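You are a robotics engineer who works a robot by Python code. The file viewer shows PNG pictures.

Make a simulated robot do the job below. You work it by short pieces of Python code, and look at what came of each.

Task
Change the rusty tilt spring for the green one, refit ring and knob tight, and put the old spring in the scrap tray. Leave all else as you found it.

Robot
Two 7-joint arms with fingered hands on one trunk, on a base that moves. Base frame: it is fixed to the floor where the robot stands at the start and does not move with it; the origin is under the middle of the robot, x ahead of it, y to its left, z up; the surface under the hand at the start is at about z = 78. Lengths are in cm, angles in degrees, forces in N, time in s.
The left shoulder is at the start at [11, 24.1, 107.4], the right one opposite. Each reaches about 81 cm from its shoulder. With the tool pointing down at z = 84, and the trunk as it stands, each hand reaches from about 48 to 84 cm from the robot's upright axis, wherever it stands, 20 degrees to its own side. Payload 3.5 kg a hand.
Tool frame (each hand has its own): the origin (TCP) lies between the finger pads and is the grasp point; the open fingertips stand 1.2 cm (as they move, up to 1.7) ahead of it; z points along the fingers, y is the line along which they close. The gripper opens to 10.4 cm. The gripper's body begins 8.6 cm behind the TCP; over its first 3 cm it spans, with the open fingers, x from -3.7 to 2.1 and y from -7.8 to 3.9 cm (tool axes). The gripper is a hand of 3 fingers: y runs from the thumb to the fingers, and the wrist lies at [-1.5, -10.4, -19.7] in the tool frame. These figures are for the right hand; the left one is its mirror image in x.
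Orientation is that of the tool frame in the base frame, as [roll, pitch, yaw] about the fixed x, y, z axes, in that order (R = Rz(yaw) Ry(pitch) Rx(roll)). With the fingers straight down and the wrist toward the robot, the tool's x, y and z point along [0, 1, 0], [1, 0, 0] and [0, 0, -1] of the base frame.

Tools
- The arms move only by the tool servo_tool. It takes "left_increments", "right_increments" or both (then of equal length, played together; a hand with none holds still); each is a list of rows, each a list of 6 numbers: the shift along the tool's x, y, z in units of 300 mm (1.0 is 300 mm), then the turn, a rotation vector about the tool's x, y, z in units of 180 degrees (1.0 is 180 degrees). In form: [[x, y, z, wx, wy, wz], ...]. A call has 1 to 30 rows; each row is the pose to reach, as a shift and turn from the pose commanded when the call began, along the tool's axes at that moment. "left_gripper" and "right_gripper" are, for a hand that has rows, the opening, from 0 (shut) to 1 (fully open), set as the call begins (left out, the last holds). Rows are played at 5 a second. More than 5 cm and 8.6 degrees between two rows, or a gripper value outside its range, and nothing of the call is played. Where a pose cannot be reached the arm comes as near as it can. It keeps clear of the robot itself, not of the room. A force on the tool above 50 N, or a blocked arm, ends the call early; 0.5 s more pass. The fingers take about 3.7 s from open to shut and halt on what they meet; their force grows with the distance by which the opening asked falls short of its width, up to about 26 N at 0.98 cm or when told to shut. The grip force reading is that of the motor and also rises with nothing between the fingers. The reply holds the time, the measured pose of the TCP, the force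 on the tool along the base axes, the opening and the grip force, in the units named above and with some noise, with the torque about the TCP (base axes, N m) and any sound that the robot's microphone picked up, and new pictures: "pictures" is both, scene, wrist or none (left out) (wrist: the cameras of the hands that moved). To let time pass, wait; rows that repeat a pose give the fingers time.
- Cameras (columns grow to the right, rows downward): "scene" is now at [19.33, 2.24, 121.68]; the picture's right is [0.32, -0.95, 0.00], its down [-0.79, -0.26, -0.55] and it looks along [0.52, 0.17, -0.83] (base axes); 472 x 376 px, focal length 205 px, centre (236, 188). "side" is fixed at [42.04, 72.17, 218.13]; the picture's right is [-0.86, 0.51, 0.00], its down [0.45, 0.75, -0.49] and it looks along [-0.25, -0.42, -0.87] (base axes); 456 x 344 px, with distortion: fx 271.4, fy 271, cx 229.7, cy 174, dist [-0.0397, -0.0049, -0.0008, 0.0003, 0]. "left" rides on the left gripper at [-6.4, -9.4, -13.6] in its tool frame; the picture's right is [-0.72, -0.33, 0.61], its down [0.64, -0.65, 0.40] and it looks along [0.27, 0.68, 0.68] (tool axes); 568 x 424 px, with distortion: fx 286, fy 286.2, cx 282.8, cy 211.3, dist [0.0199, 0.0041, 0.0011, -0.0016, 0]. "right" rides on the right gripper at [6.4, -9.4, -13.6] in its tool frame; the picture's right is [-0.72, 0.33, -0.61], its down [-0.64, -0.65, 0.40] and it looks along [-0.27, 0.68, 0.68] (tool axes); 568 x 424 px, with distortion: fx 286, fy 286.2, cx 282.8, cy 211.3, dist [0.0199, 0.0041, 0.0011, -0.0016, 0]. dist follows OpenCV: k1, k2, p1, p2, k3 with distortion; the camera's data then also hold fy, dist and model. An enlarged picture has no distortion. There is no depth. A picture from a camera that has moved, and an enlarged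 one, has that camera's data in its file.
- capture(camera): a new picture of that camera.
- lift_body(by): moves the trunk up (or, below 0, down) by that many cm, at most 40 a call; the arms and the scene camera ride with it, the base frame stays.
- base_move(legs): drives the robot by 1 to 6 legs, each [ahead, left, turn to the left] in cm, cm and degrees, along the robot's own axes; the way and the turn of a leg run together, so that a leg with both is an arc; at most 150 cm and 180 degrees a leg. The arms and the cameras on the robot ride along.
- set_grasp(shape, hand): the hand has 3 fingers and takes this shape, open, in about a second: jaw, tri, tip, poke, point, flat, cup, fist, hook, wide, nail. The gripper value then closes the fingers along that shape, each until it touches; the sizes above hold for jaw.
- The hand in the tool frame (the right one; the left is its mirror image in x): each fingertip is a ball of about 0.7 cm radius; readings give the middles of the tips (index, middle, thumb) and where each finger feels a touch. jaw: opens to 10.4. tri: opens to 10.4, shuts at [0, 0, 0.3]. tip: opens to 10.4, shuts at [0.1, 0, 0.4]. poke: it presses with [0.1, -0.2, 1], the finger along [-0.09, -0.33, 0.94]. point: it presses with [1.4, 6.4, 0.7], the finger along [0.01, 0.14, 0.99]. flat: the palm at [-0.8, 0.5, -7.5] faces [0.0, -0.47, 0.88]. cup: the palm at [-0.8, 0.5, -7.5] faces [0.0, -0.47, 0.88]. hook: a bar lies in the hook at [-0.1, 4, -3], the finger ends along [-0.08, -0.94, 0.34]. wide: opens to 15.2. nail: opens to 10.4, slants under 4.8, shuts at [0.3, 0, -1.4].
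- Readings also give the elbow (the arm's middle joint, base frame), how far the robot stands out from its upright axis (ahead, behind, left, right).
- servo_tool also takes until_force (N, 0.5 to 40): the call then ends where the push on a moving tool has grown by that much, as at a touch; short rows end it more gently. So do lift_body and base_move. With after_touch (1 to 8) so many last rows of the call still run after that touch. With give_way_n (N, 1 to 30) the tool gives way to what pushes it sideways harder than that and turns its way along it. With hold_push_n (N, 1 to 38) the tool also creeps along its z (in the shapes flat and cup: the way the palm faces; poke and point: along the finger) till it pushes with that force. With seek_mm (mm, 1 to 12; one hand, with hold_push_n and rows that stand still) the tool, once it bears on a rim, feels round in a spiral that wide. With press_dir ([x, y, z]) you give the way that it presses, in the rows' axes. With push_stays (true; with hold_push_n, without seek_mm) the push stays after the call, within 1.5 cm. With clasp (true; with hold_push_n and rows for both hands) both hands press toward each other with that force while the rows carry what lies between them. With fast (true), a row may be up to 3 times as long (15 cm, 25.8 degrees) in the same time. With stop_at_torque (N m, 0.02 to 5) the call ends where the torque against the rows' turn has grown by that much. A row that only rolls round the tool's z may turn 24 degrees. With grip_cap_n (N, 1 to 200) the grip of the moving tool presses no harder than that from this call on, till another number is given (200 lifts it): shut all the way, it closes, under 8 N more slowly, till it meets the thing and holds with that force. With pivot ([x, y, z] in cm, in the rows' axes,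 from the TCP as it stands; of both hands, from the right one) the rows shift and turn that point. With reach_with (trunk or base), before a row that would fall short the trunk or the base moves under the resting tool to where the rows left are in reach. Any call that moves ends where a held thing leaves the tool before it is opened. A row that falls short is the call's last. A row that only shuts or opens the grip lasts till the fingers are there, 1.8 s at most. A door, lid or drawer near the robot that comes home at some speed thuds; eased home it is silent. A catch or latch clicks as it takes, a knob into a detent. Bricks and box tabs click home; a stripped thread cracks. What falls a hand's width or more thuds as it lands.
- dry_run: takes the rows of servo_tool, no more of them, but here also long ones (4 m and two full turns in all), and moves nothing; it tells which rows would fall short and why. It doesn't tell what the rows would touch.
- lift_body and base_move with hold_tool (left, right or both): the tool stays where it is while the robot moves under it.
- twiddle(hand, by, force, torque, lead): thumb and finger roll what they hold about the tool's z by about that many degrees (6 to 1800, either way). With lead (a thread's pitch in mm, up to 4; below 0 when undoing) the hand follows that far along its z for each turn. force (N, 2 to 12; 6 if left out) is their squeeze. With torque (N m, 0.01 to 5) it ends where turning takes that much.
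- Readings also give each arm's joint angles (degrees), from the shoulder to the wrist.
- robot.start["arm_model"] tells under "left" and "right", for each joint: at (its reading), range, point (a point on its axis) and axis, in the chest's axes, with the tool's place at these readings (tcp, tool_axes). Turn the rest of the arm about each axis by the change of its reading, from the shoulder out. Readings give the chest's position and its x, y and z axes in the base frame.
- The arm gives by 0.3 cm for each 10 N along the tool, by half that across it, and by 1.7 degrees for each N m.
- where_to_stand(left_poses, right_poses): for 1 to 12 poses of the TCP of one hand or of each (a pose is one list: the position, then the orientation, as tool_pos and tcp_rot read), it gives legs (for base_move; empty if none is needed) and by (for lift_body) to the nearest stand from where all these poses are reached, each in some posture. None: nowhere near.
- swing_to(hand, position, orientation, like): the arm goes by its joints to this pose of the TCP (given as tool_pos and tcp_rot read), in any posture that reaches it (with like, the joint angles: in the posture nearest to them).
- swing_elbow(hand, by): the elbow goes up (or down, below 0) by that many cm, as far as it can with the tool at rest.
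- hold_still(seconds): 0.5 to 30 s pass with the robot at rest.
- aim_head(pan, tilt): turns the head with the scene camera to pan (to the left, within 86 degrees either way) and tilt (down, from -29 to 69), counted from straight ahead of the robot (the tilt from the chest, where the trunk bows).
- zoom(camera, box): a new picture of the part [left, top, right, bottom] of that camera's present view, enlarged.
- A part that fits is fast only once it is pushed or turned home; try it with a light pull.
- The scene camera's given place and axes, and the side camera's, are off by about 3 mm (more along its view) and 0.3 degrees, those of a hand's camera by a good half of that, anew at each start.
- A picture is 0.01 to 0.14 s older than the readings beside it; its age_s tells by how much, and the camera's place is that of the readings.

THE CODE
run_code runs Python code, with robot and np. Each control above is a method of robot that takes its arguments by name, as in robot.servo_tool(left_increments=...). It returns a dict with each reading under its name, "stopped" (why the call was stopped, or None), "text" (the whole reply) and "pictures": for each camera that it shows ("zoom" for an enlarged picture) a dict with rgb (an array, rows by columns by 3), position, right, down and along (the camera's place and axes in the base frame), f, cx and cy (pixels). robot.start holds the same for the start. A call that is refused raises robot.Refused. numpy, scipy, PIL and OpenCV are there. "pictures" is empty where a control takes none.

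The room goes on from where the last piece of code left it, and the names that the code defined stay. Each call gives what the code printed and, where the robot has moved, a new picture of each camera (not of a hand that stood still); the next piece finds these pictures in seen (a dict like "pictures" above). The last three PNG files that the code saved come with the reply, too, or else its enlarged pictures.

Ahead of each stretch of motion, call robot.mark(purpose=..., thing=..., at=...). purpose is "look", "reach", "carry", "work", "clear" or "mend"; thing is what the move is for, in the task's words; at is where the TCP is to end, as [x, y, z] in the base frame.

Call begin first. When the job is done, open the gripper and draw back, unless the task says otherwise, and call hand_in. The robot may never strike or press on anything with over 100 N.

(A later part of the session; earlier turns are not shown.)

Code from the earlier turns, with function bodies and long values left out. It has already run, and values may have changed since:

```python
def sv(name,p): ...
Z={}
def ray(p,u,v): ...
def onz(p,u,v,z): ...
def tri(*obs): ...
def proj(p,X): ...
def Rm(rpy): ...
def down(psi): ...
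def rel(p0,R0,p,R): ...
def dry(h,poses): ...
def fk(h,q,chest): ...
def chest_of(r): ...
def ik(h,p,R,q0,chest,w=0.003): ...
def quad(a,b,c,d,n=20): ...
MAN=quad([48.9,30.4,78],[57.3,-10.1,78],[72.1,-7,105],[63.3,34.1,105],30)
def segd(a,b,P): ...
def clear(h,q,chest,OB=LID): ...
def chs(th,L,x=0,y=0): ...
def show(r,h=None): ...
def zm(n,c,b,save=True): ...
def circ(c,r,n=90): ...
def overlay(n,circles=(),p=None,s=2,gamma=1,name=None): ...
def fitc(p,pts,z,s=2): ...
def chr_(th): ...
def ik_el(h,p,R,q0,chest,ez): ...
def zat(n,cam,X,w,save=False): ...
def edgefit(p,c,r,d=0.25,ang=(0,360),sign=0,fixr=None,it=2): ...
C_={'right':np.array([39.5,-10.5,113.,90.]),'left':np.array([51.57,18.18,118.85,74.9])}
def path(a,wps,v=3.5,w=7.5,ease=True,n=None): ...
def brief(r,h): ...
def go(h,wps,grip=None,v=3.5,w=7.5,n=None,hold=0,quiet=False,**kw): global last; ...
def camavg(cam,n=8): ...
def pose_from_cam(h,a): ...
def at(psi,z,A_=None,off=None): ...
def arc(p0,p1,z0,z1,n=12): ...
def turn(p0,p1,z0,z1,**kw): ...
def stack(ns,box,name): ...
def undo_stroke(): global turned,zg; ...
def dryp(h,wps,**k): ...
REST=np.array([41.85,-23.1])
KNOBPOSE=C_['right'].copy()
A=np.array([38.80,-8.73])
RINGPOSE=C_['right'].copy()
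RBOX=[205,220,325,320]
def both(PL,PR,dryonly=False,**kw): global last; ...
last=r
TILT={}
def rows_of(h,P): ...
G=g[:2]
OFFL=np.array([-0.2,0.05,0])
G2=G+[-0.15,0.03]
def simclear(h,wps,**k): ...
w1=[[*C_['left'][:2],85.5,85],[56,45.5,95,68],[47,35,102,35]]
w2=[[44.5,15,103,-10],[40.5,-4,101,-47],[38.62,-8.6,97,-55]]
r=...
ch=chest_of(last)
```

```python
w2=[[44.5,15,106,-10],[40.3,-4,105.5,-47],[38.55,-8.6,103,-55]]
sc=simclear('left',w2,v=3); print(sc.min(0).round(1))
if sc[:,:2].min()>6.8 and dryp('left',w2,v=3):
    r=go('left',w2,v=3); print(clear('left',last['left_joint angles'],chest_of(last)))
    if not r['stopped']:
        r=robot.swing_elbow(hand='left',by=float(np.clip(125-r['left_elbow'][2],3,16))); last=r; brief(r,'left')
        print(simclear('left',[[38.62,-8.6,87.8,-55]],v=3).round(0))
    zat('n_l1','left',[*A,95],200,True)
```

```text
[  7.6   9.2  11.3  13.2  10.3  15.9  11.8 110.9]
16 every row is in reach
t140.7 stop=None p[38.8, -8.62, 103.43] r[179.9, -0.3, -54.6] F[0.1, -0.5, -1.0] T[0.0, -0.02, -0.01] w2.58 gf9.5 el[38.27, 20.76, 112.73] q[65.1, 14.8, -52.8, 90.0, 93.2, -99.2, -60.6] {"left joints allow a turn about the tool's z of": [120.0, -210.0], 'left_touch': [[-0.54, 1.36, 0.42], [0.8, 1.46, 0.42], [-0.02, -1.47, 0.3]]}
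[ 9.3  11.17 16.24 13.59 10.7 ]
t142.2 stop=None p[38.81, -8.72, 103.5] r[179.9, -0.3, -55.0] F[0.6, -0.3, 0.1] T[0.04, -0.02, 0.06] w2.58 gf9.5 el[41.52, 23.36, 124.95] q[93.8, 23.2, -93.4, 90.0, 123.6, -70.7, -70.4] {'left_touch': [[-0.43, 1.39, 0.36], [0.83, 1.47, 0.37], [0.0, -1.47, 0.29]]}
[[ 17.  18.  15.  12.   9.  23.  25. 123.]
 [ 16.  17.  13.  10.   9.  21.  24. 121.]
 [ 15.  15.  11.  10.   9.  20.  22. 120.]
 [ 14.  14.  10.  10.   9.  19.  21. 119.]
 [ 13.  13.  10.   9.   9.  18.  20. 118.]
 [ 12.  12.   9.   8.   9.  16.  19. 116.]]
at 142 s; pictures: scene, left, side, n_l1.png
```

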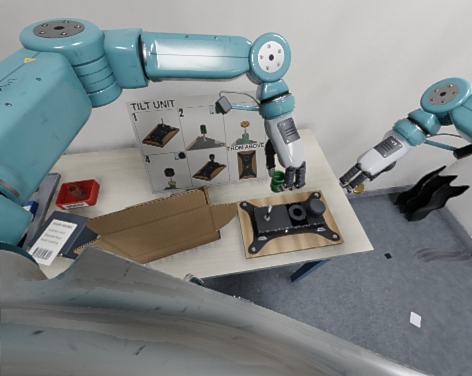

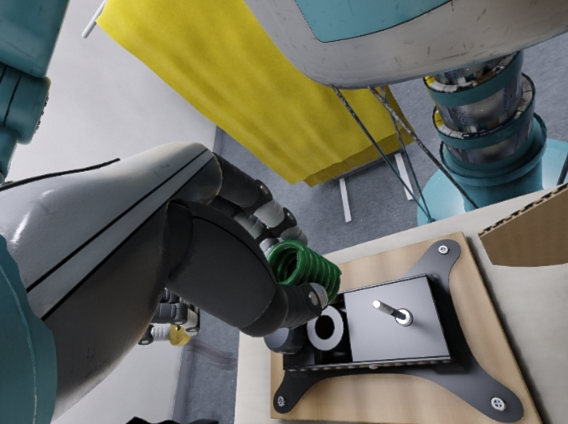

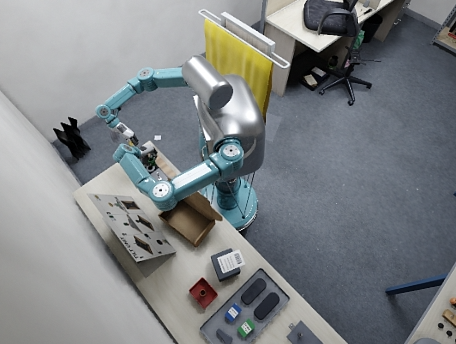

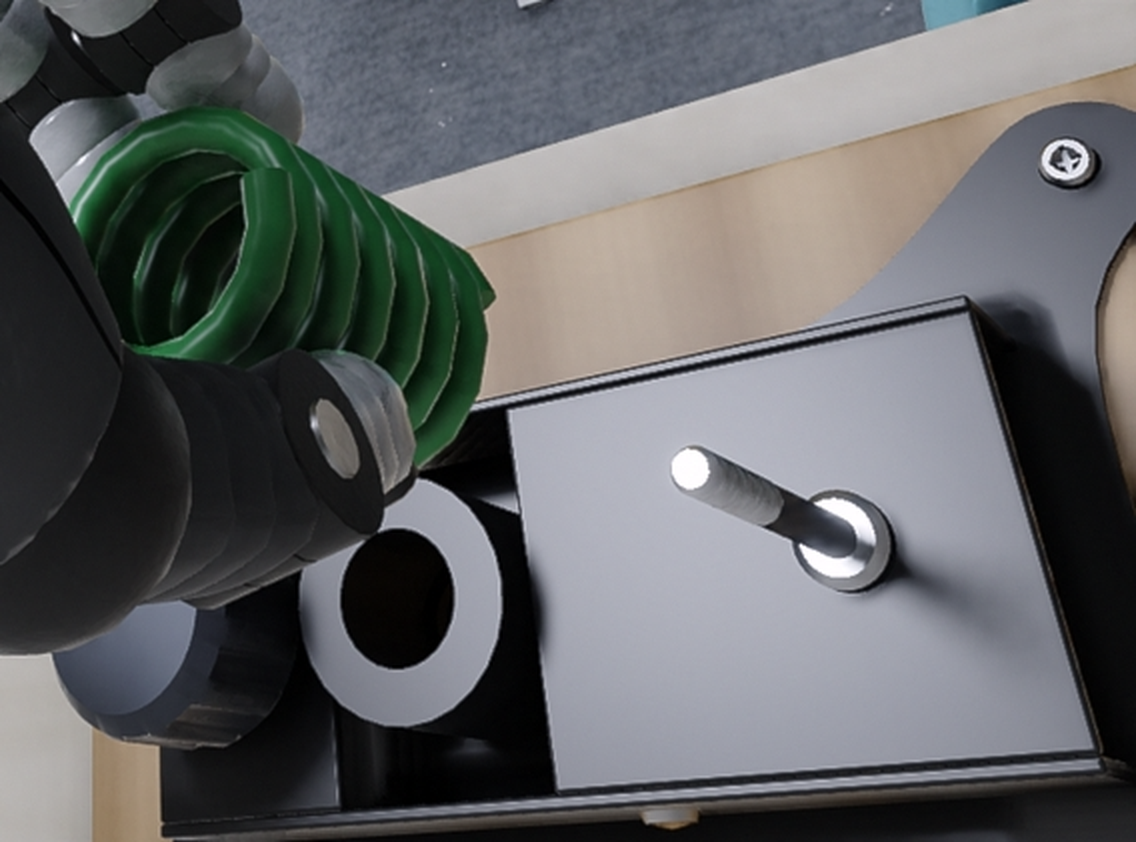

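```python
print(onz(Z['n_l1'],690/2,468/2,91.45),onz(Z['o_l1'],441/2,365/2,91.45),onz(Z['n_l1'],843/2,541/2,84.3))
C_['left']=np.array([38.8,-8.67,103.46,-54.9]); TILT['left']=(-0.1,-0.3)
SP=np.array([38.6,-8.42])
r=go('left',[[*SP,96.3,-55]],v=1.8); del TILT['left']
zat('n_l2','left',[*A,93],200,True)
err=np.array(r['left_tool_pos'][:2])-SP; print(err)
if np.linalg.norm(err)<0.35:
    r=go('left',[[*(SP-0.5*err),89.0,-55]],v=0.5,until_force=4)
    zat('n_l3','left',[*A,88],200,True); zat('n_s3','scene',[*A,87],78,True)
```

```text
[38.75 -8.41 91.45] [38.83 -8.58 91.45] [38.79 -8.39 84.3 ]
t143.4 stop=None p[38.64, -8.21, 96.28] r[179.8, -0.3, -55.0] F[0.0, 1.1, -0.5] T[-0.05, -0.02, -0.03] w2.58 gf10.0 el[41.06, 23.39, 121.65] q[86.8, 22.9, -97.0, 88.0, 119.0, -65.8, -75.0] {"left joints allow a turn about the tool's z of": [120.0, -40.0], 'left_touch': [[-0.51, 1.39, 0.4], [0.79, 1.47, 0.34], [0.0, -1.55, 0.22]]}
[0.04 0.21]
t146.8 stop=None p[38.7, -8.37, 88.91] r[179.8, -0.2, -55.1] F[-0.9, 0.6, -0.6] T[0.0, 0.02, -0.04] w2.58 gf9.9 el[40.15, 21.86, 117.32] q[79.0, 19.8, -99.6, 80.6, 115.6, -61.9, -81.4] {"left joints allow a turn about the tool's z of": [120.0, -40.0], 'left_touch': [[-0.51, 1.44, 0.45], [0.81, 1.46, 0.39], [0.03, -1.47, 0.33]]}
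at 147 s; pictures: scene, left, side, n_l2.png, n_l3.png, n_s3.png
```

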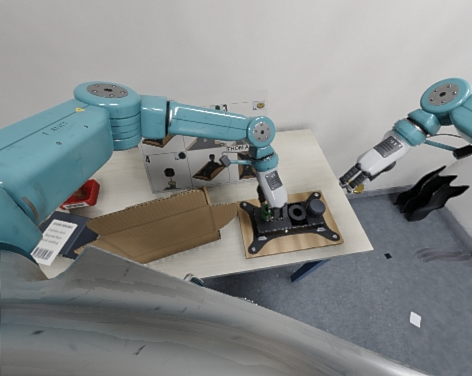

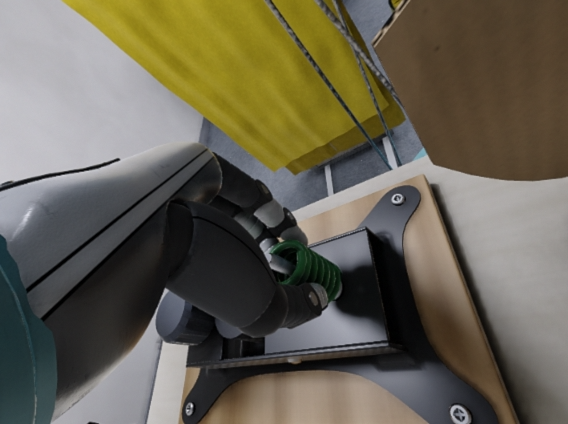

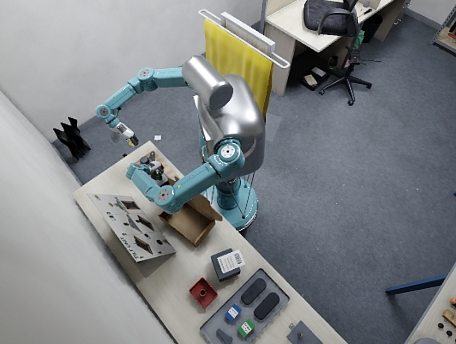

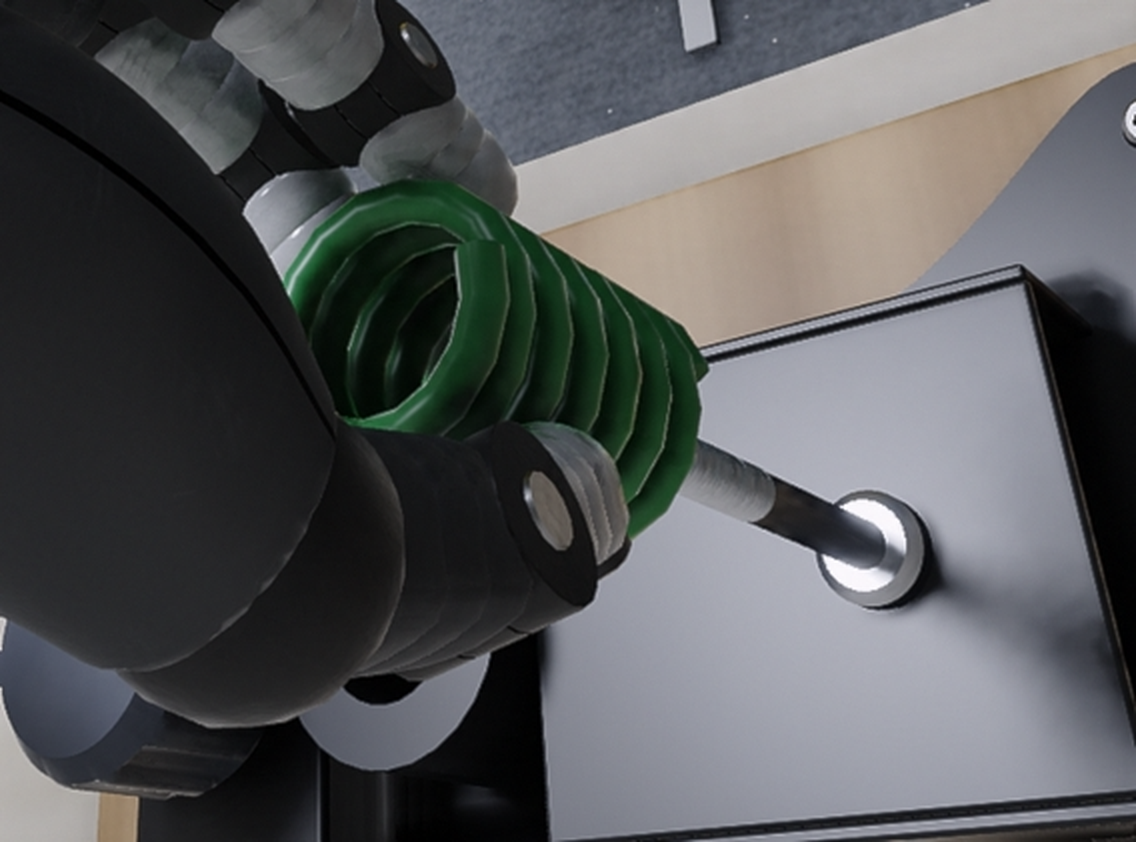

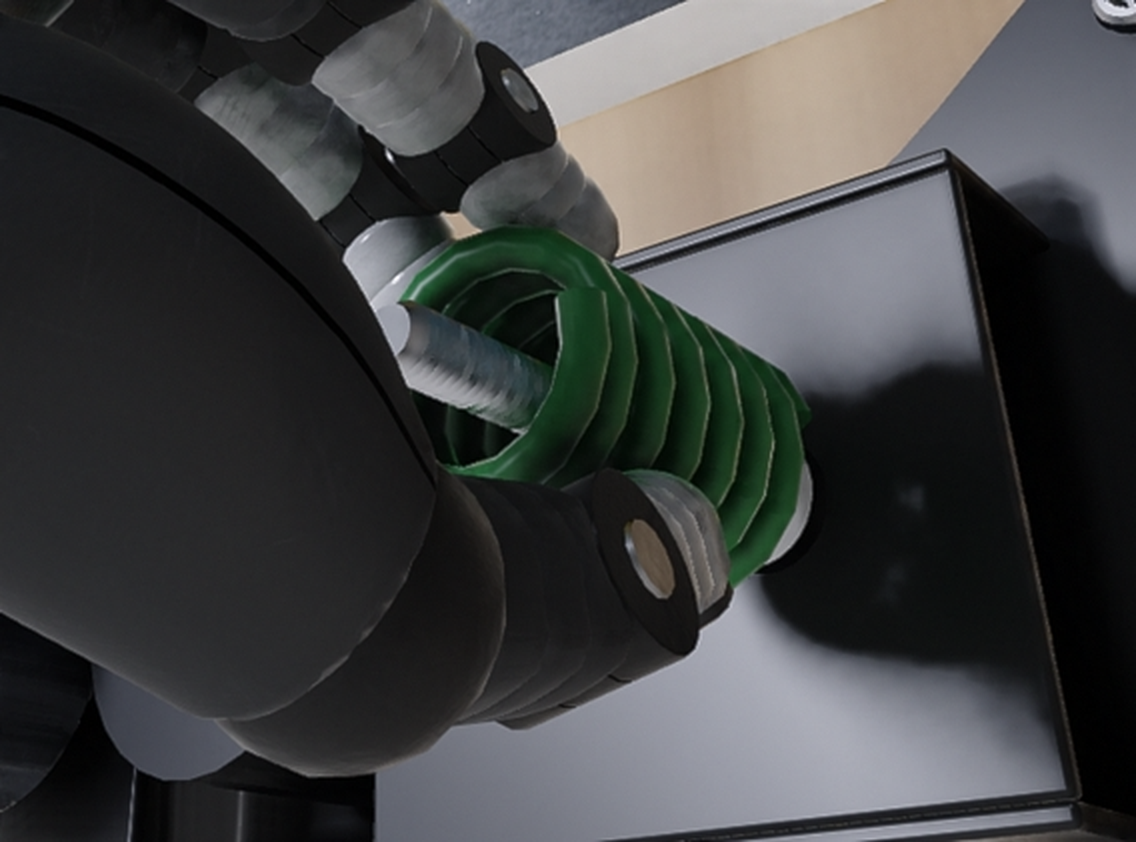

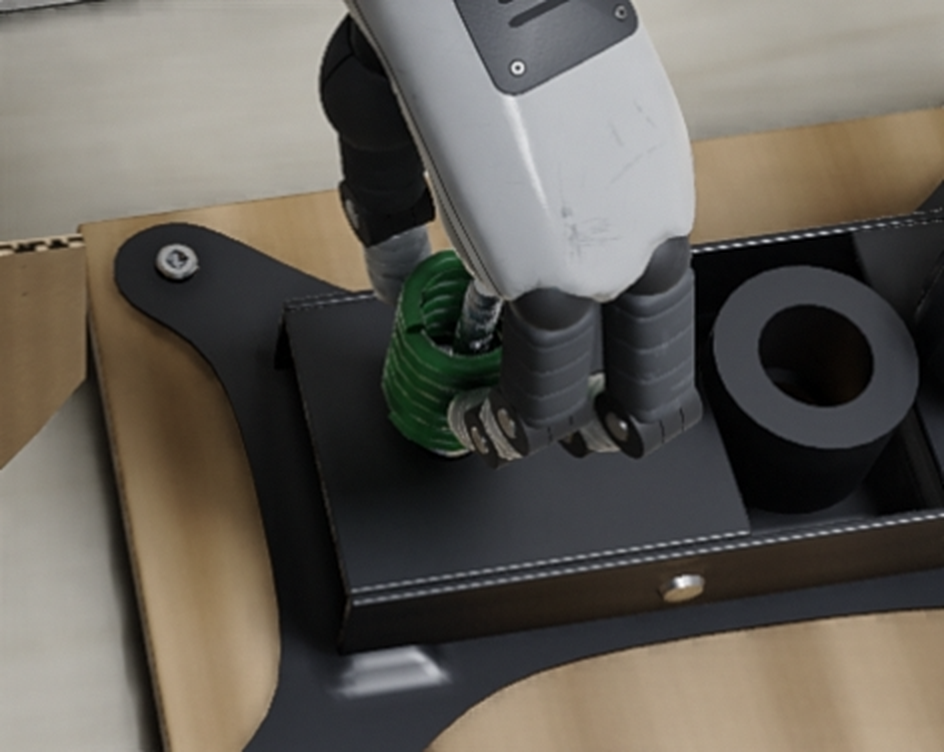

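```python
c0=C_['left'].copy()
r=go('left',[c0+[-0.06,0,-1.8,0]],v=0.2,until_force=3.5)
zat('n_l4','left',[*A,88],200,True); zat('n_s4','scene',[*A,87],78,True);
```

```text
t149.6 stop=stopped in row 10 (left hand): the force on the tool changed by as much as was asked; the commanded pose now lies on the row's line, as far along as the tool got p[38.37, -8.59, 87.32] r[179.9, -0.3, -55.0] F[-0.3, 0.3, 0.1] T[0.06, -0.04, -0.01] w2.5 gf9.7 el[40.0, 21.6, 116.14] q[77.0, 19.0, -99.7, 78.7, 114.6, -61.2, -82.6] {"left joints allow a turn about the tool's z of": [110.0, -40.0], 'stopped in row 10 (left hand)': "the force on the tool changed by as much as was asked; the commanded pose now lies on the row's line, as far along as the tool got", 'left_touch': [[-0.42, 1.29, 0.37], [0.75, 1.4, 0.42], [0.05, -1.51, 0.27]]}
at 150 s; pictures: scene, left, side, n_l4.png, n_s4.png
```

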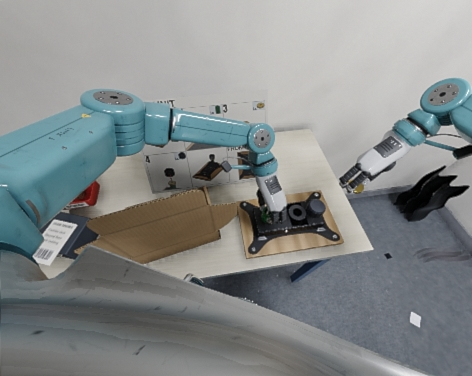

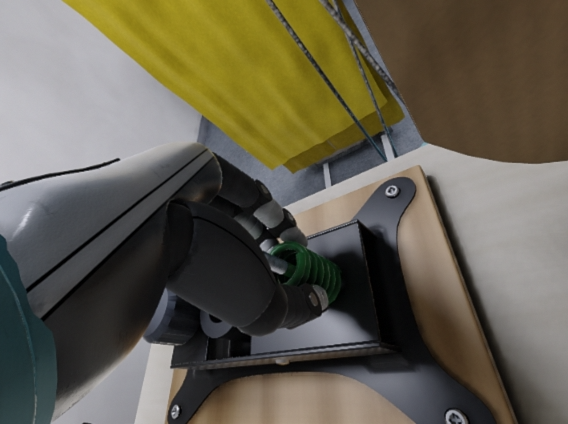

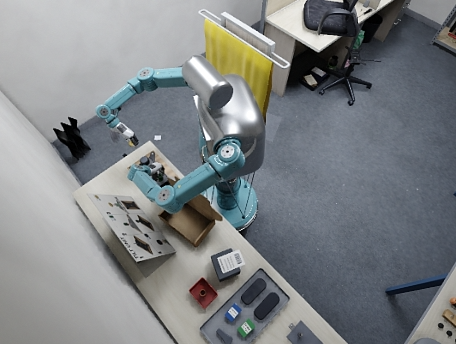

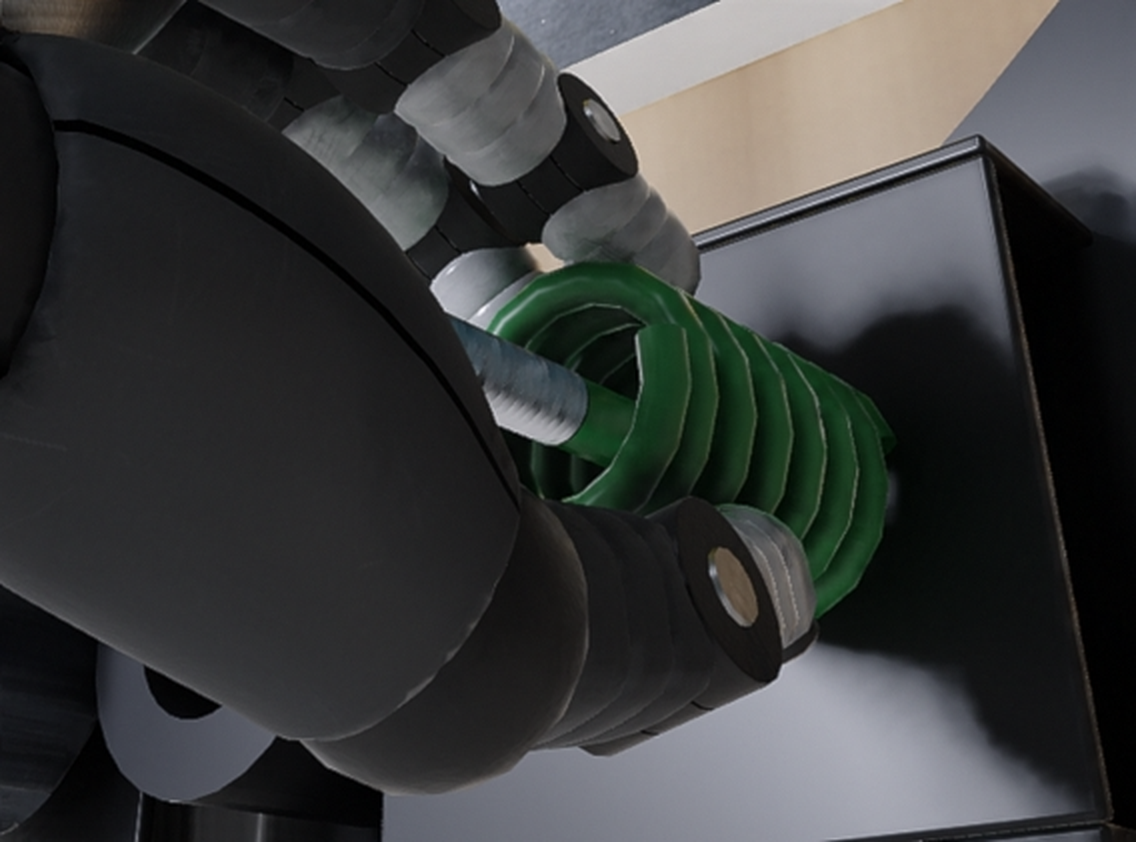

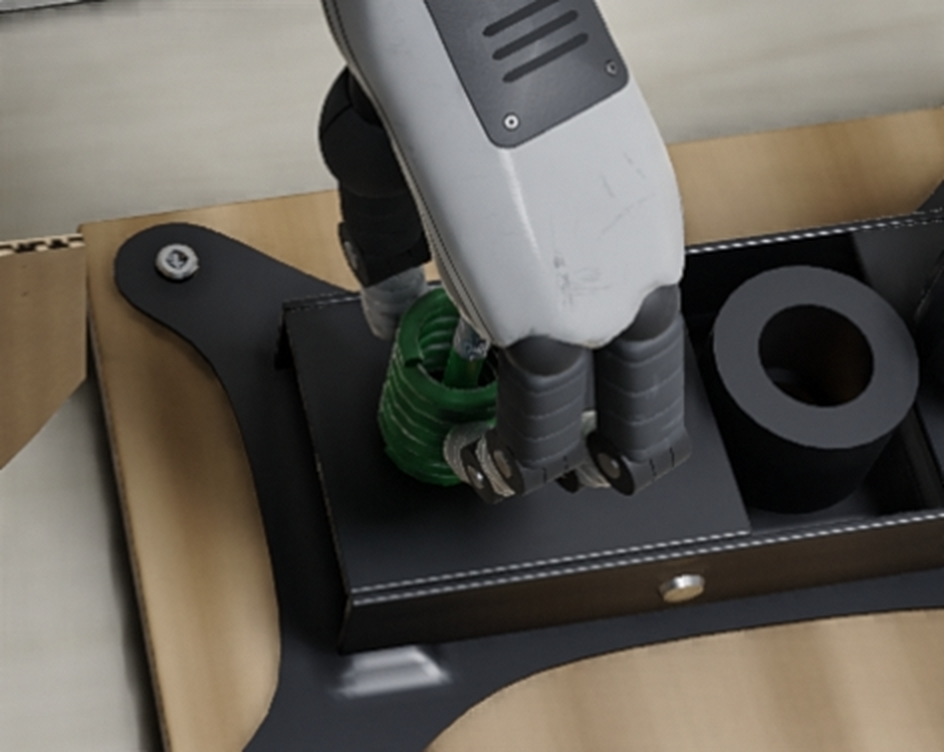

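```python
C_['left']=np.array([*r['left_tool_pos'],-55.])
robot.mark(purpose='clear',thing='green spring',at=[*C_['left'][:2],95])
r=go('left',[C_['left']],grip=0.5)
zat('n_l5','left',[*A,88],200,True)
r=go('left',[[*C_['left'][:2],95,-55]],v=1.8)
robot.mark(purpose='carry',thing='ring',at=list(RINGPOSE[:3]))
wl=[[41,-3,103,-46],[46,20,108,0],[46,32,108,20]]
print(simclear('left',wl,v=3.5).min(0).round(0))
PL=path(C_['left'],wl,v=3.5)
PR=path(C_['right'],[[39.5,-12,96,205],RINGPOSE+[0,0,3.1,0]],n=len(PL)-1); PR=np.vstack([[C_['right']]*2,PR])
r=both(PL,PR)
zm('r_r4','right',RBOX); zat('r_s4','scene',[*A,89],78,True); print(RINGPOSE)
```

```text
t151.2 stop=None p[38.52, -8.31, 87.18] r[179.9, -0.2, -55.0] F[-0.1, 0.1, 0.3] T[-0.03, 0.02, -0.04] w4.98 gf0.1 el[40.15, 21.47, 116.49] q[76.9, 19.1, -99.6, 78.6, 114.7, -61.4, -82.9] {"left joints allow a turn about the tool's z of": [110.0, -40.0], 'left_mean force': [-0.12, -0.02, 0.57]}
t152.7 stop=None p[38.62, -8.34, 95.03] r[179.9, -0.3, -55.0] F[0.5, 0.3, 1.0] T[0.0, 0.0, 0.0] w4.98 gf0.1 el[41.2, 22.68, 120.42] q[84.8, 22.3, -96.6, 86.9, 117.4, -65.5, -75.5] {"left joints allow a turn about the tool's z of": [120.0, -50.0]}
[ 16.  17.  12.  10.   9.  18.  15. 122.]
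15 every row is in reach
t156.0 stop=None p[46.24, 32.07, 107.71] r[179.8, -0.1, 20.1] F[-0.2, 0.6, -0.5] T[0.0, 0.01, 0.0] w4.98 gf0.1 el[17.43, 51.79, 125.87] q[95.4, 98.4, -87.3, 107.8, 118.6, -67.5, -50.2] {"left joints allow a turn about the tool's z of": [150.0, -130.0], "right joints allow a turn about the tool's z of": [210.0, -110.0]}
t156.0 stop=None p[38.78, -8.75, 92.7] r[-179.9, -0.2, -154.8] F[0.3, 1.2, -0.6] T[0.0, 0.01, -0.03] w3.3 gf10.0 el[25.1, -36.84, 117.27] q[77.9, 15.2, -90.6, 79.5, 110.2, -68.7, -74.1] {"left joints allow a turn about the tool's z of": [150.0, -130.0], "right joints allow a turn about the tool's z of": [210.0, -110.0], 'right_touch': [[0.58, 1.77, 0.32], [-0.81, 1.68, 0.32], [0.04, -2.09, 0.3]]}
[ 38.68  -8.73  89.82 205.  ]
at 156 s; pictures: scene, right, left, side, n_l5.png, r_r4.png, r_s4.png
```

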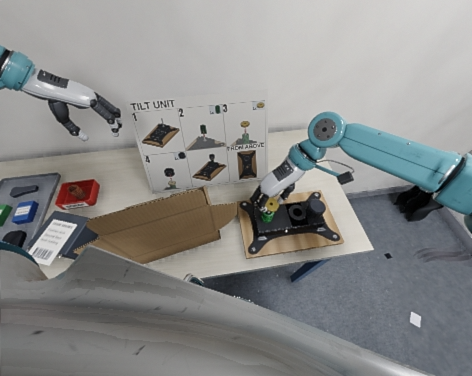

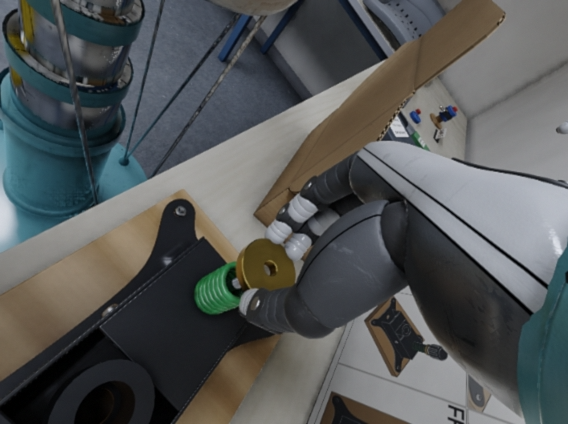

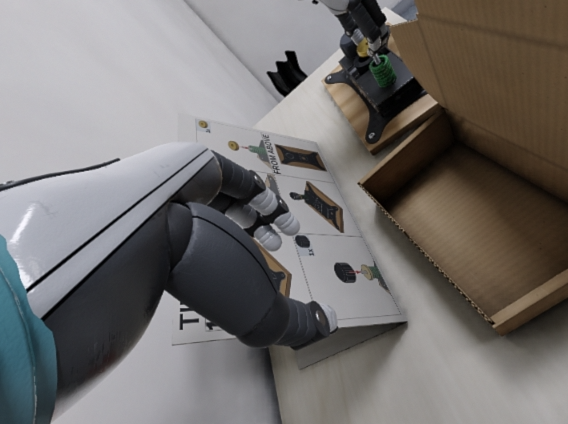

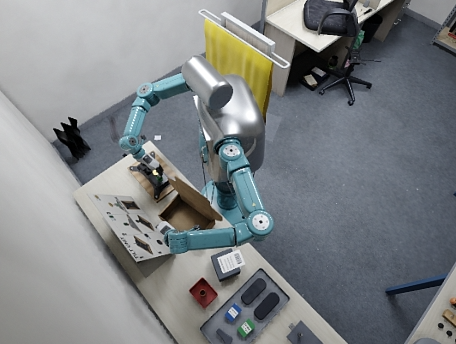

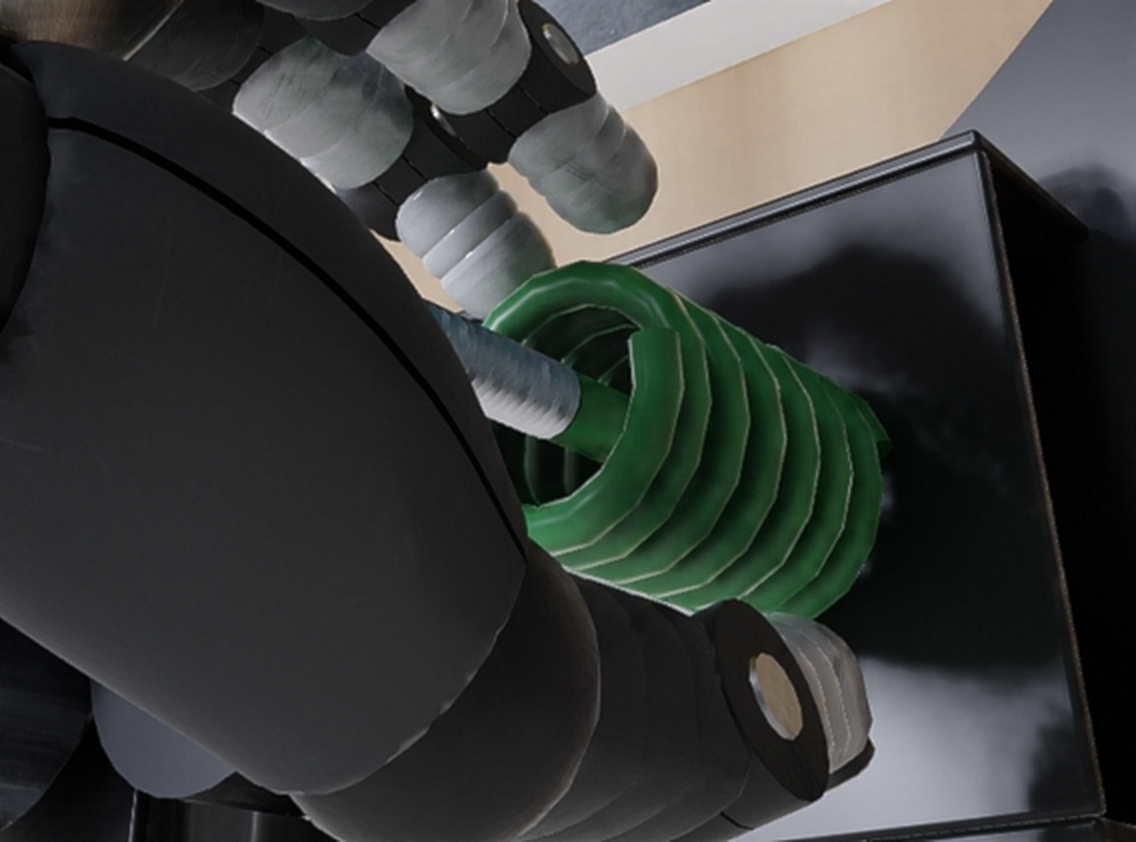

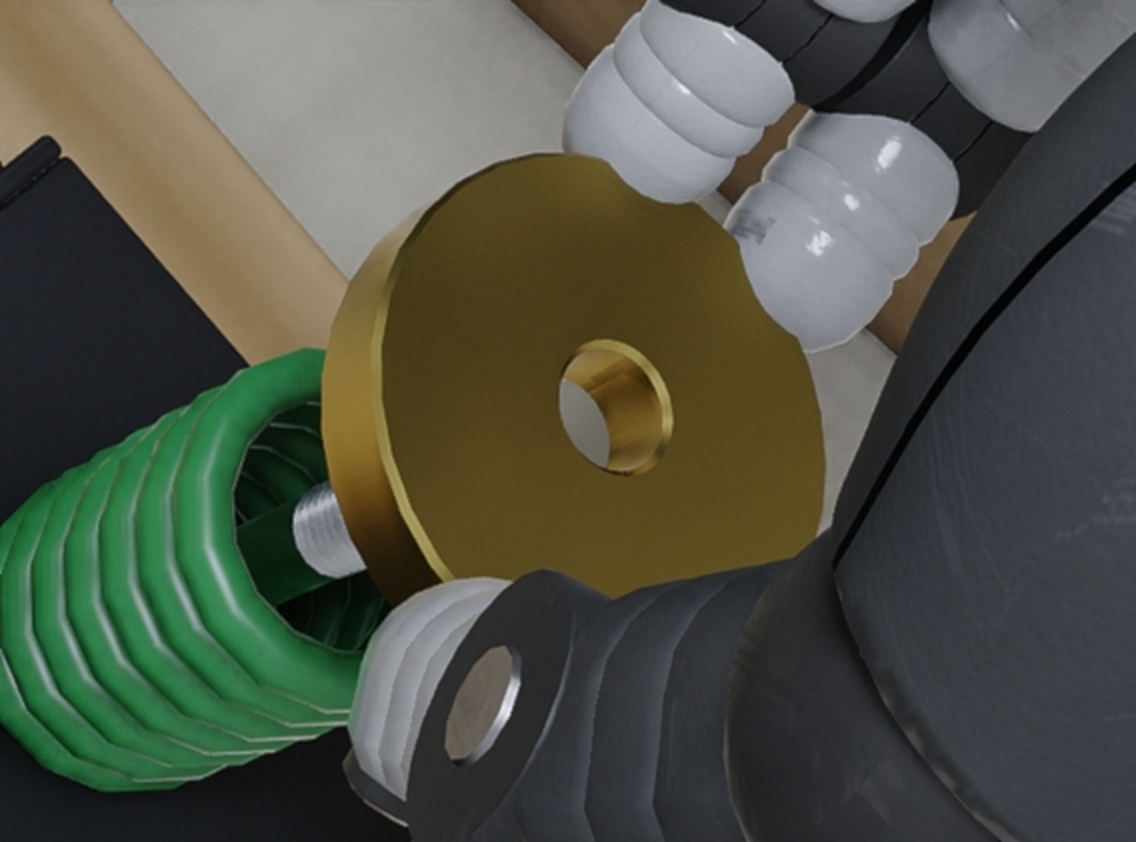

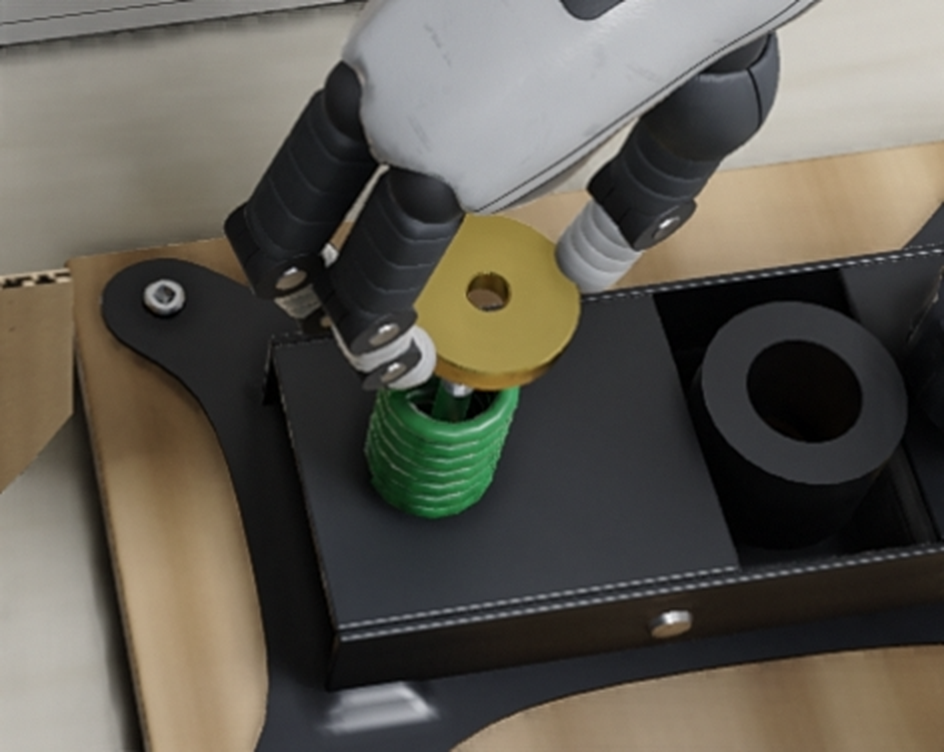

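```python
p=Z['r_s4']
print('scene: hole now',onz(p,488/2,291/2,92.9),'seated',onz(p,466/2,357/2,89.9),'stud top',onz(p,476/2,321/2,91.45),'after lift',onz(p,482/2,289/2,93.15),'cam',p['position'])
zat('r_l4','left',[*A,90],95); overlay('r_l4',[],gamma=.7); print(Z['r_l4']['position'])
zat('r_d4','side',[*A,90],76); overlay('r_d4',[],gamma=.7)
```

```text
scene: hole now [38.77 -8.65 92.9 ] seated [38.71 -8.58 89.9 ] stud top [38.81 -8.59 91.45] after lift [38.67 -8.48 93.15] cam [ 11.97  -0.92 140.31]
[ 36.98  38.78 121.42]
at 156 s; pictures: r_l4.png, r_d4.png
```

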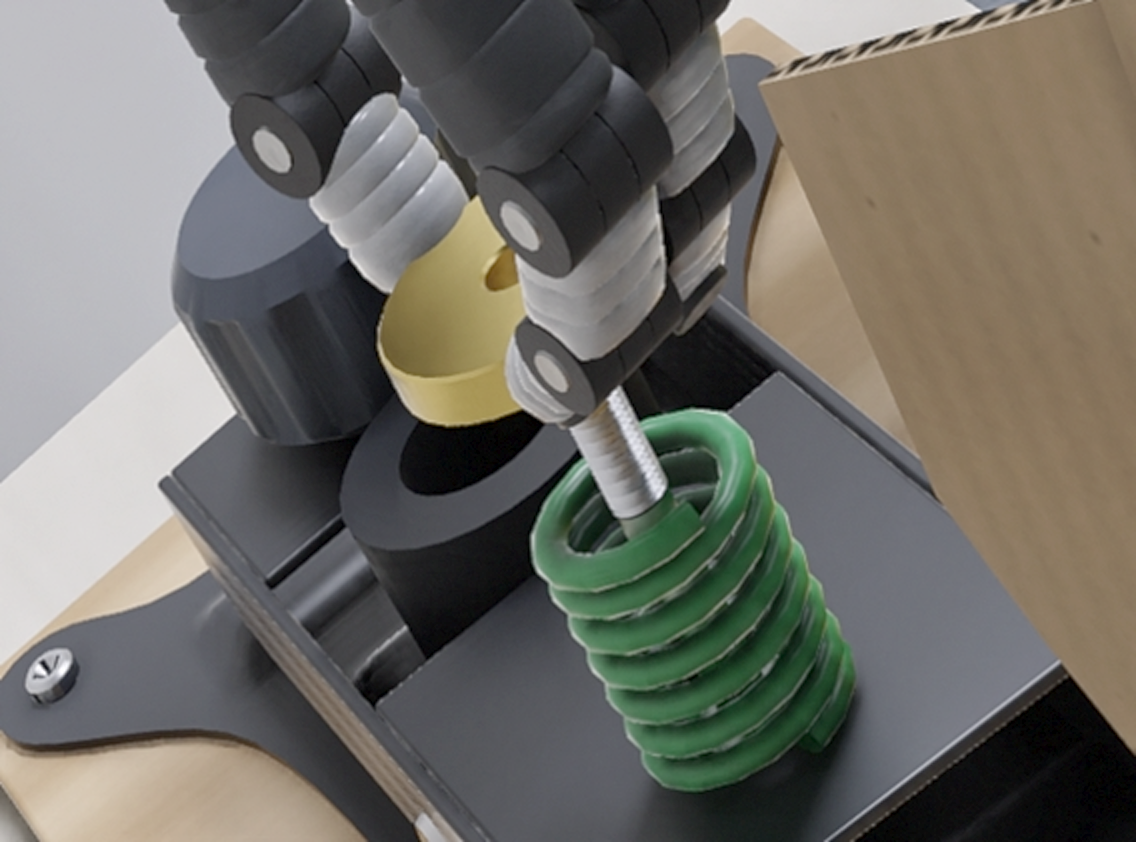

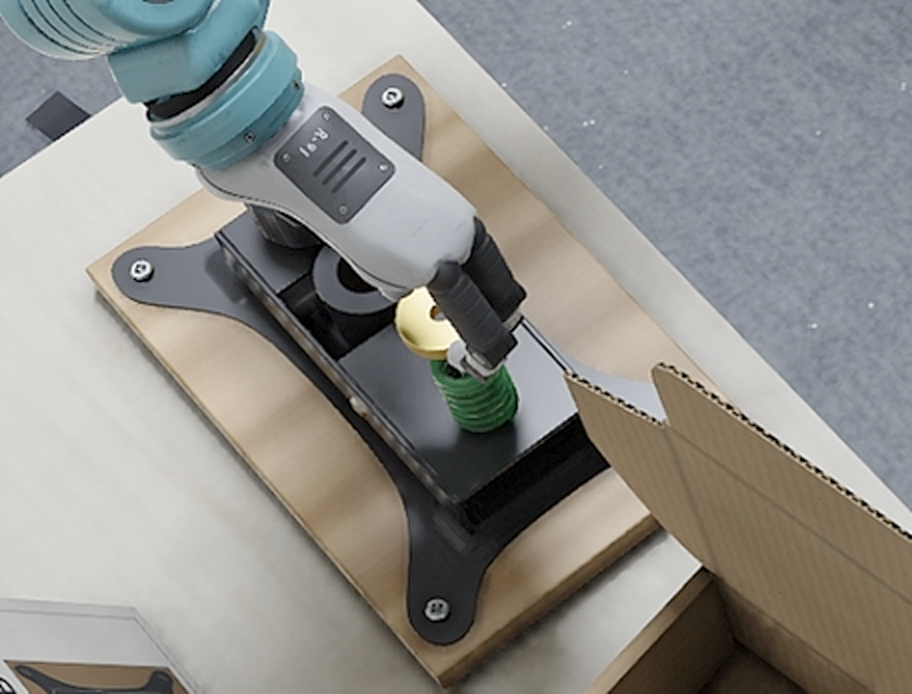

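```python
def ony(p,u,v,y):
    o,d=ray(p,u/2,v/2); return o+d*(y-o[1])/d[1]
p=Z['r_l4']; sx=(ony(p,617,514,-8.65)+ony(p,668,485,-8.65))/2; rx=ony(p,385,365,-8.65); hx=ony(p,484,283,-8.65)
print(sx,rx-[2.0,0,0],hx-[0.48,0,0])
dx=float(np.clip(sx[0]-((rx[0]-2.0)+(hx[0]-0.48))/2,-0.15,0.15)); print(dx)
c0=C_['right'].copy()
r=go('right',[c0+[dx*0.7,0.06,-0.4,0],c0+[dx*0.7,0.06,-3.7,0]],v=0.22,until_force=3)
zm('r_r5','right',RBOX); zat('r_s5','scene',[*A,89],78,True); zat('r_l5','left',[*A,90],95,True);
```

```text
[38.44 -8.65 88.28] [38.49 -8.65 92.43] [38.47 -8.65 92.58]
-0.0340188703701898
t159.8 stop=stopped in row 16 (right hand): the force on the tool changed by as much as was asked; the commanded pose now lies on the row's line, as far along as the tool got p[38.62, -8.6, 89.81] r[-180.0, -0.1, -154.8] F[-0.2, -0.2, 0.2] T[0.01, 0.06, 0.01] w3.35 gf10.1 el[24.72, -36.52, 115.5] q[74.6, 14.1, -91.1, 76.6, 108.4, -67.4, -76.6] {"right joints allow a turn about the tool's z of": [220.0, -110.0], 'stopped in row 16 (right hand)': "the force on the tool changed by as much as was asked; the commanded pose now lies on the row's line, as far along as the tool got", 'right_touch': [[0.63, 1.76, 0.41], [-0.83, 1.6, 0.37], [0.07, -2.02, 0.33]]}
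at 160 s; pictures: scene, right, side, r_r5.png, r_s5.png, r_l5.png
```

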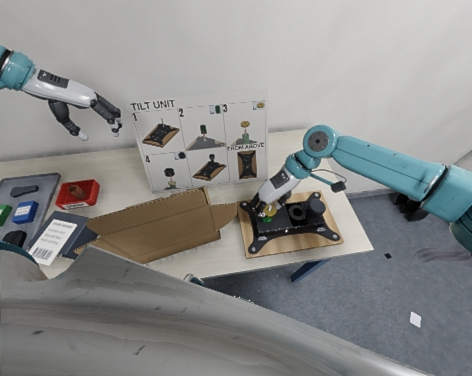

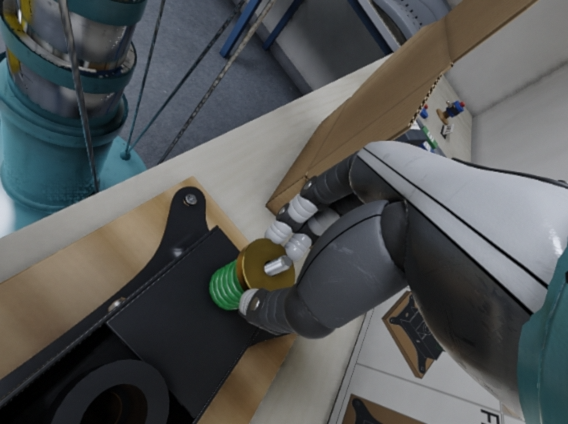

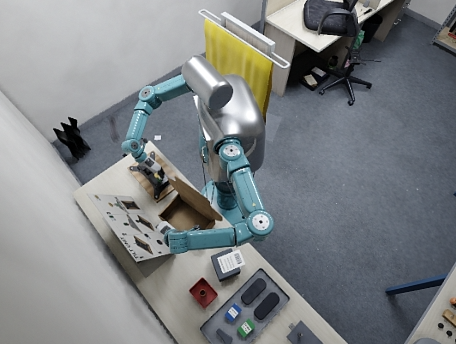

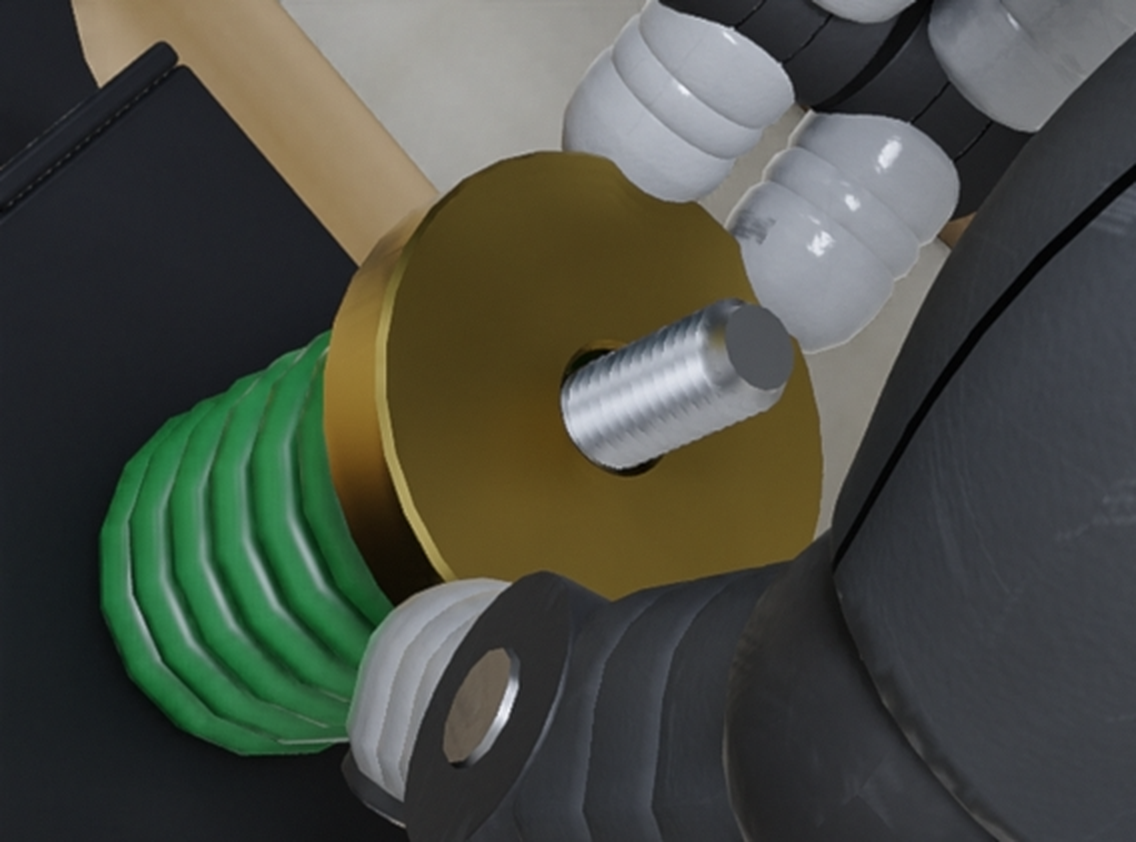

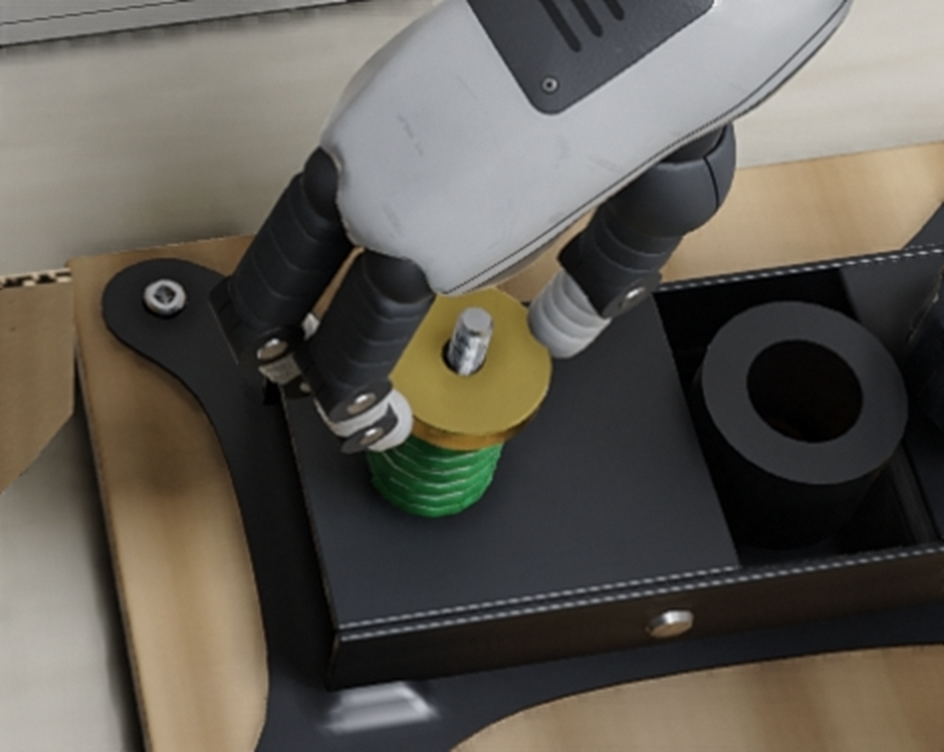

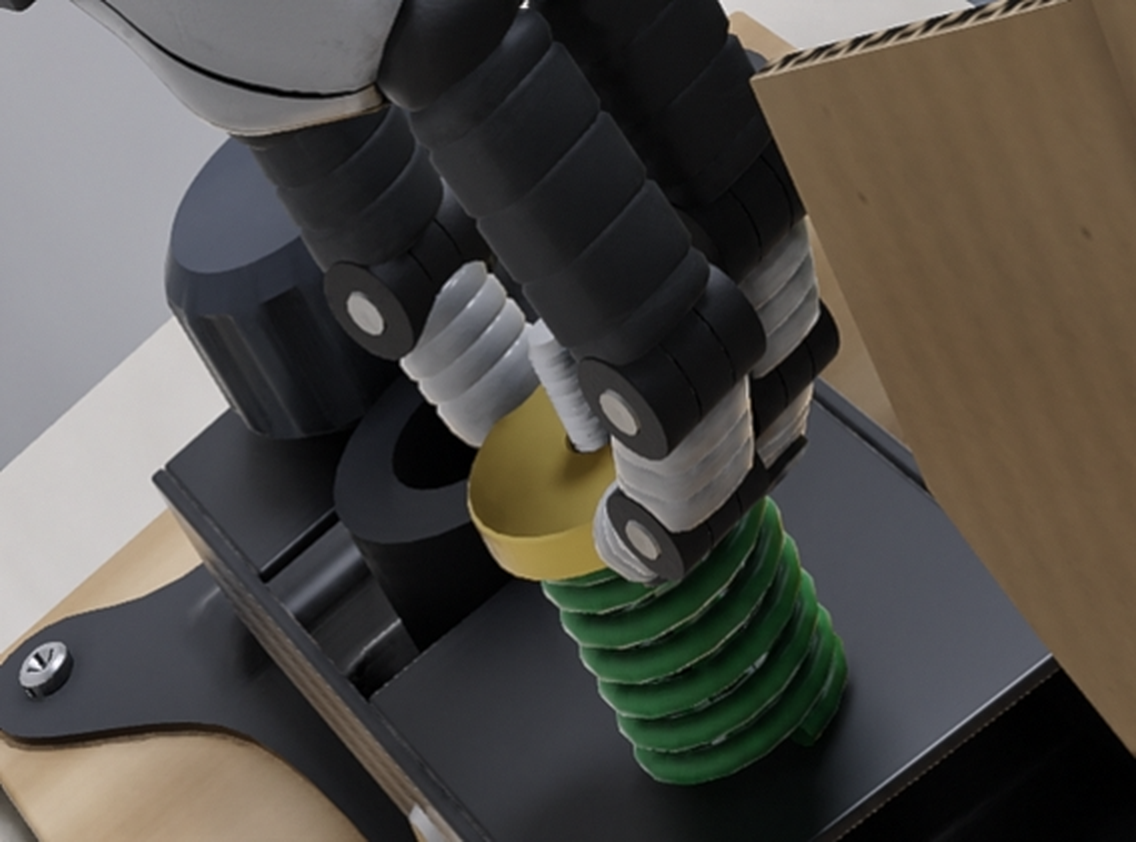

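```python
C_['right']=np.array([c0[0]+dx*.7,c0[1]+0.06,89.78,205.])
robot.mark(purpose='clear',thing='ring',at=[*C_['right'][:2],94])
r=go('right',[C_['right']],grip=0.5,quiet=True)
robot.mark(purpose='reach',thing='knob',at=list(KNOBPOSE[:3]))
wps=[[*C_['right'][:2],93.8,207],[40.6,-16.5,94.5,238],[*REST,90.3,265],KNOBPOSE]
if dryp('right',wps,v=2,w=7): r=go('right',wps,v=2,w=7,grip=0.62)
zat('f_r5','right',[*REST,85],260,True); zat('r_l6','left',[*A,88],95,True)
if not r['stopped'] and not r.get('right_touch'):
    r=go('right',[C_['right']],grip=0.33,grip_cap_n=16); print(r['right_fingertips'])
    zat('f_r6','right',[*REST,85],260,True)
```

```text
13 every row is in reach
t164.3 stop=None p[41.79, -22.96, 85.73] r[180.0, -0.1, -91.9] F[0.2, 0.0, 0.2] T[-0.05, 0.01, 0.01] w6.23 gf0.0 el[26.86, -28.18, 115.25] q[75.1, -1.7, -97.0, 31.9, 98.2, -104.3, -158.2] {"right joints allow a turn about the tool's z of": [310.0, -20.0]}
t165.6 stop=None p[41.81, -22.96, 85.75] r[180.0, -0.1, -91.9] F[0.9, -0.9, -0.2] T[-0.01, 0.02, 0.03] w4.26 gf16.3 el[26.86, -28.18, 115.25] q[75.1, -1.6, -97.0, 32.0, 98.2, -104.3, -158.1] {"right joints allow a turn about the tool's z of": [310.0, -20.0], 'right_mean force': [0.15, 0.1, -0.04], 'right_touch': [[0.62, 2.51, 0.36], [-0.91, 2.39, 0.43], [-0.02, -2.4, 0.28]]}
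[[0.64, 3.04, 0.4], [-1.07, 2.78, 0.39], [-0.04, -2.79, 0.24]]
at 166 s; pictures: scene, right, side, f_r5.png, r_l6.png, f_r6.png
```

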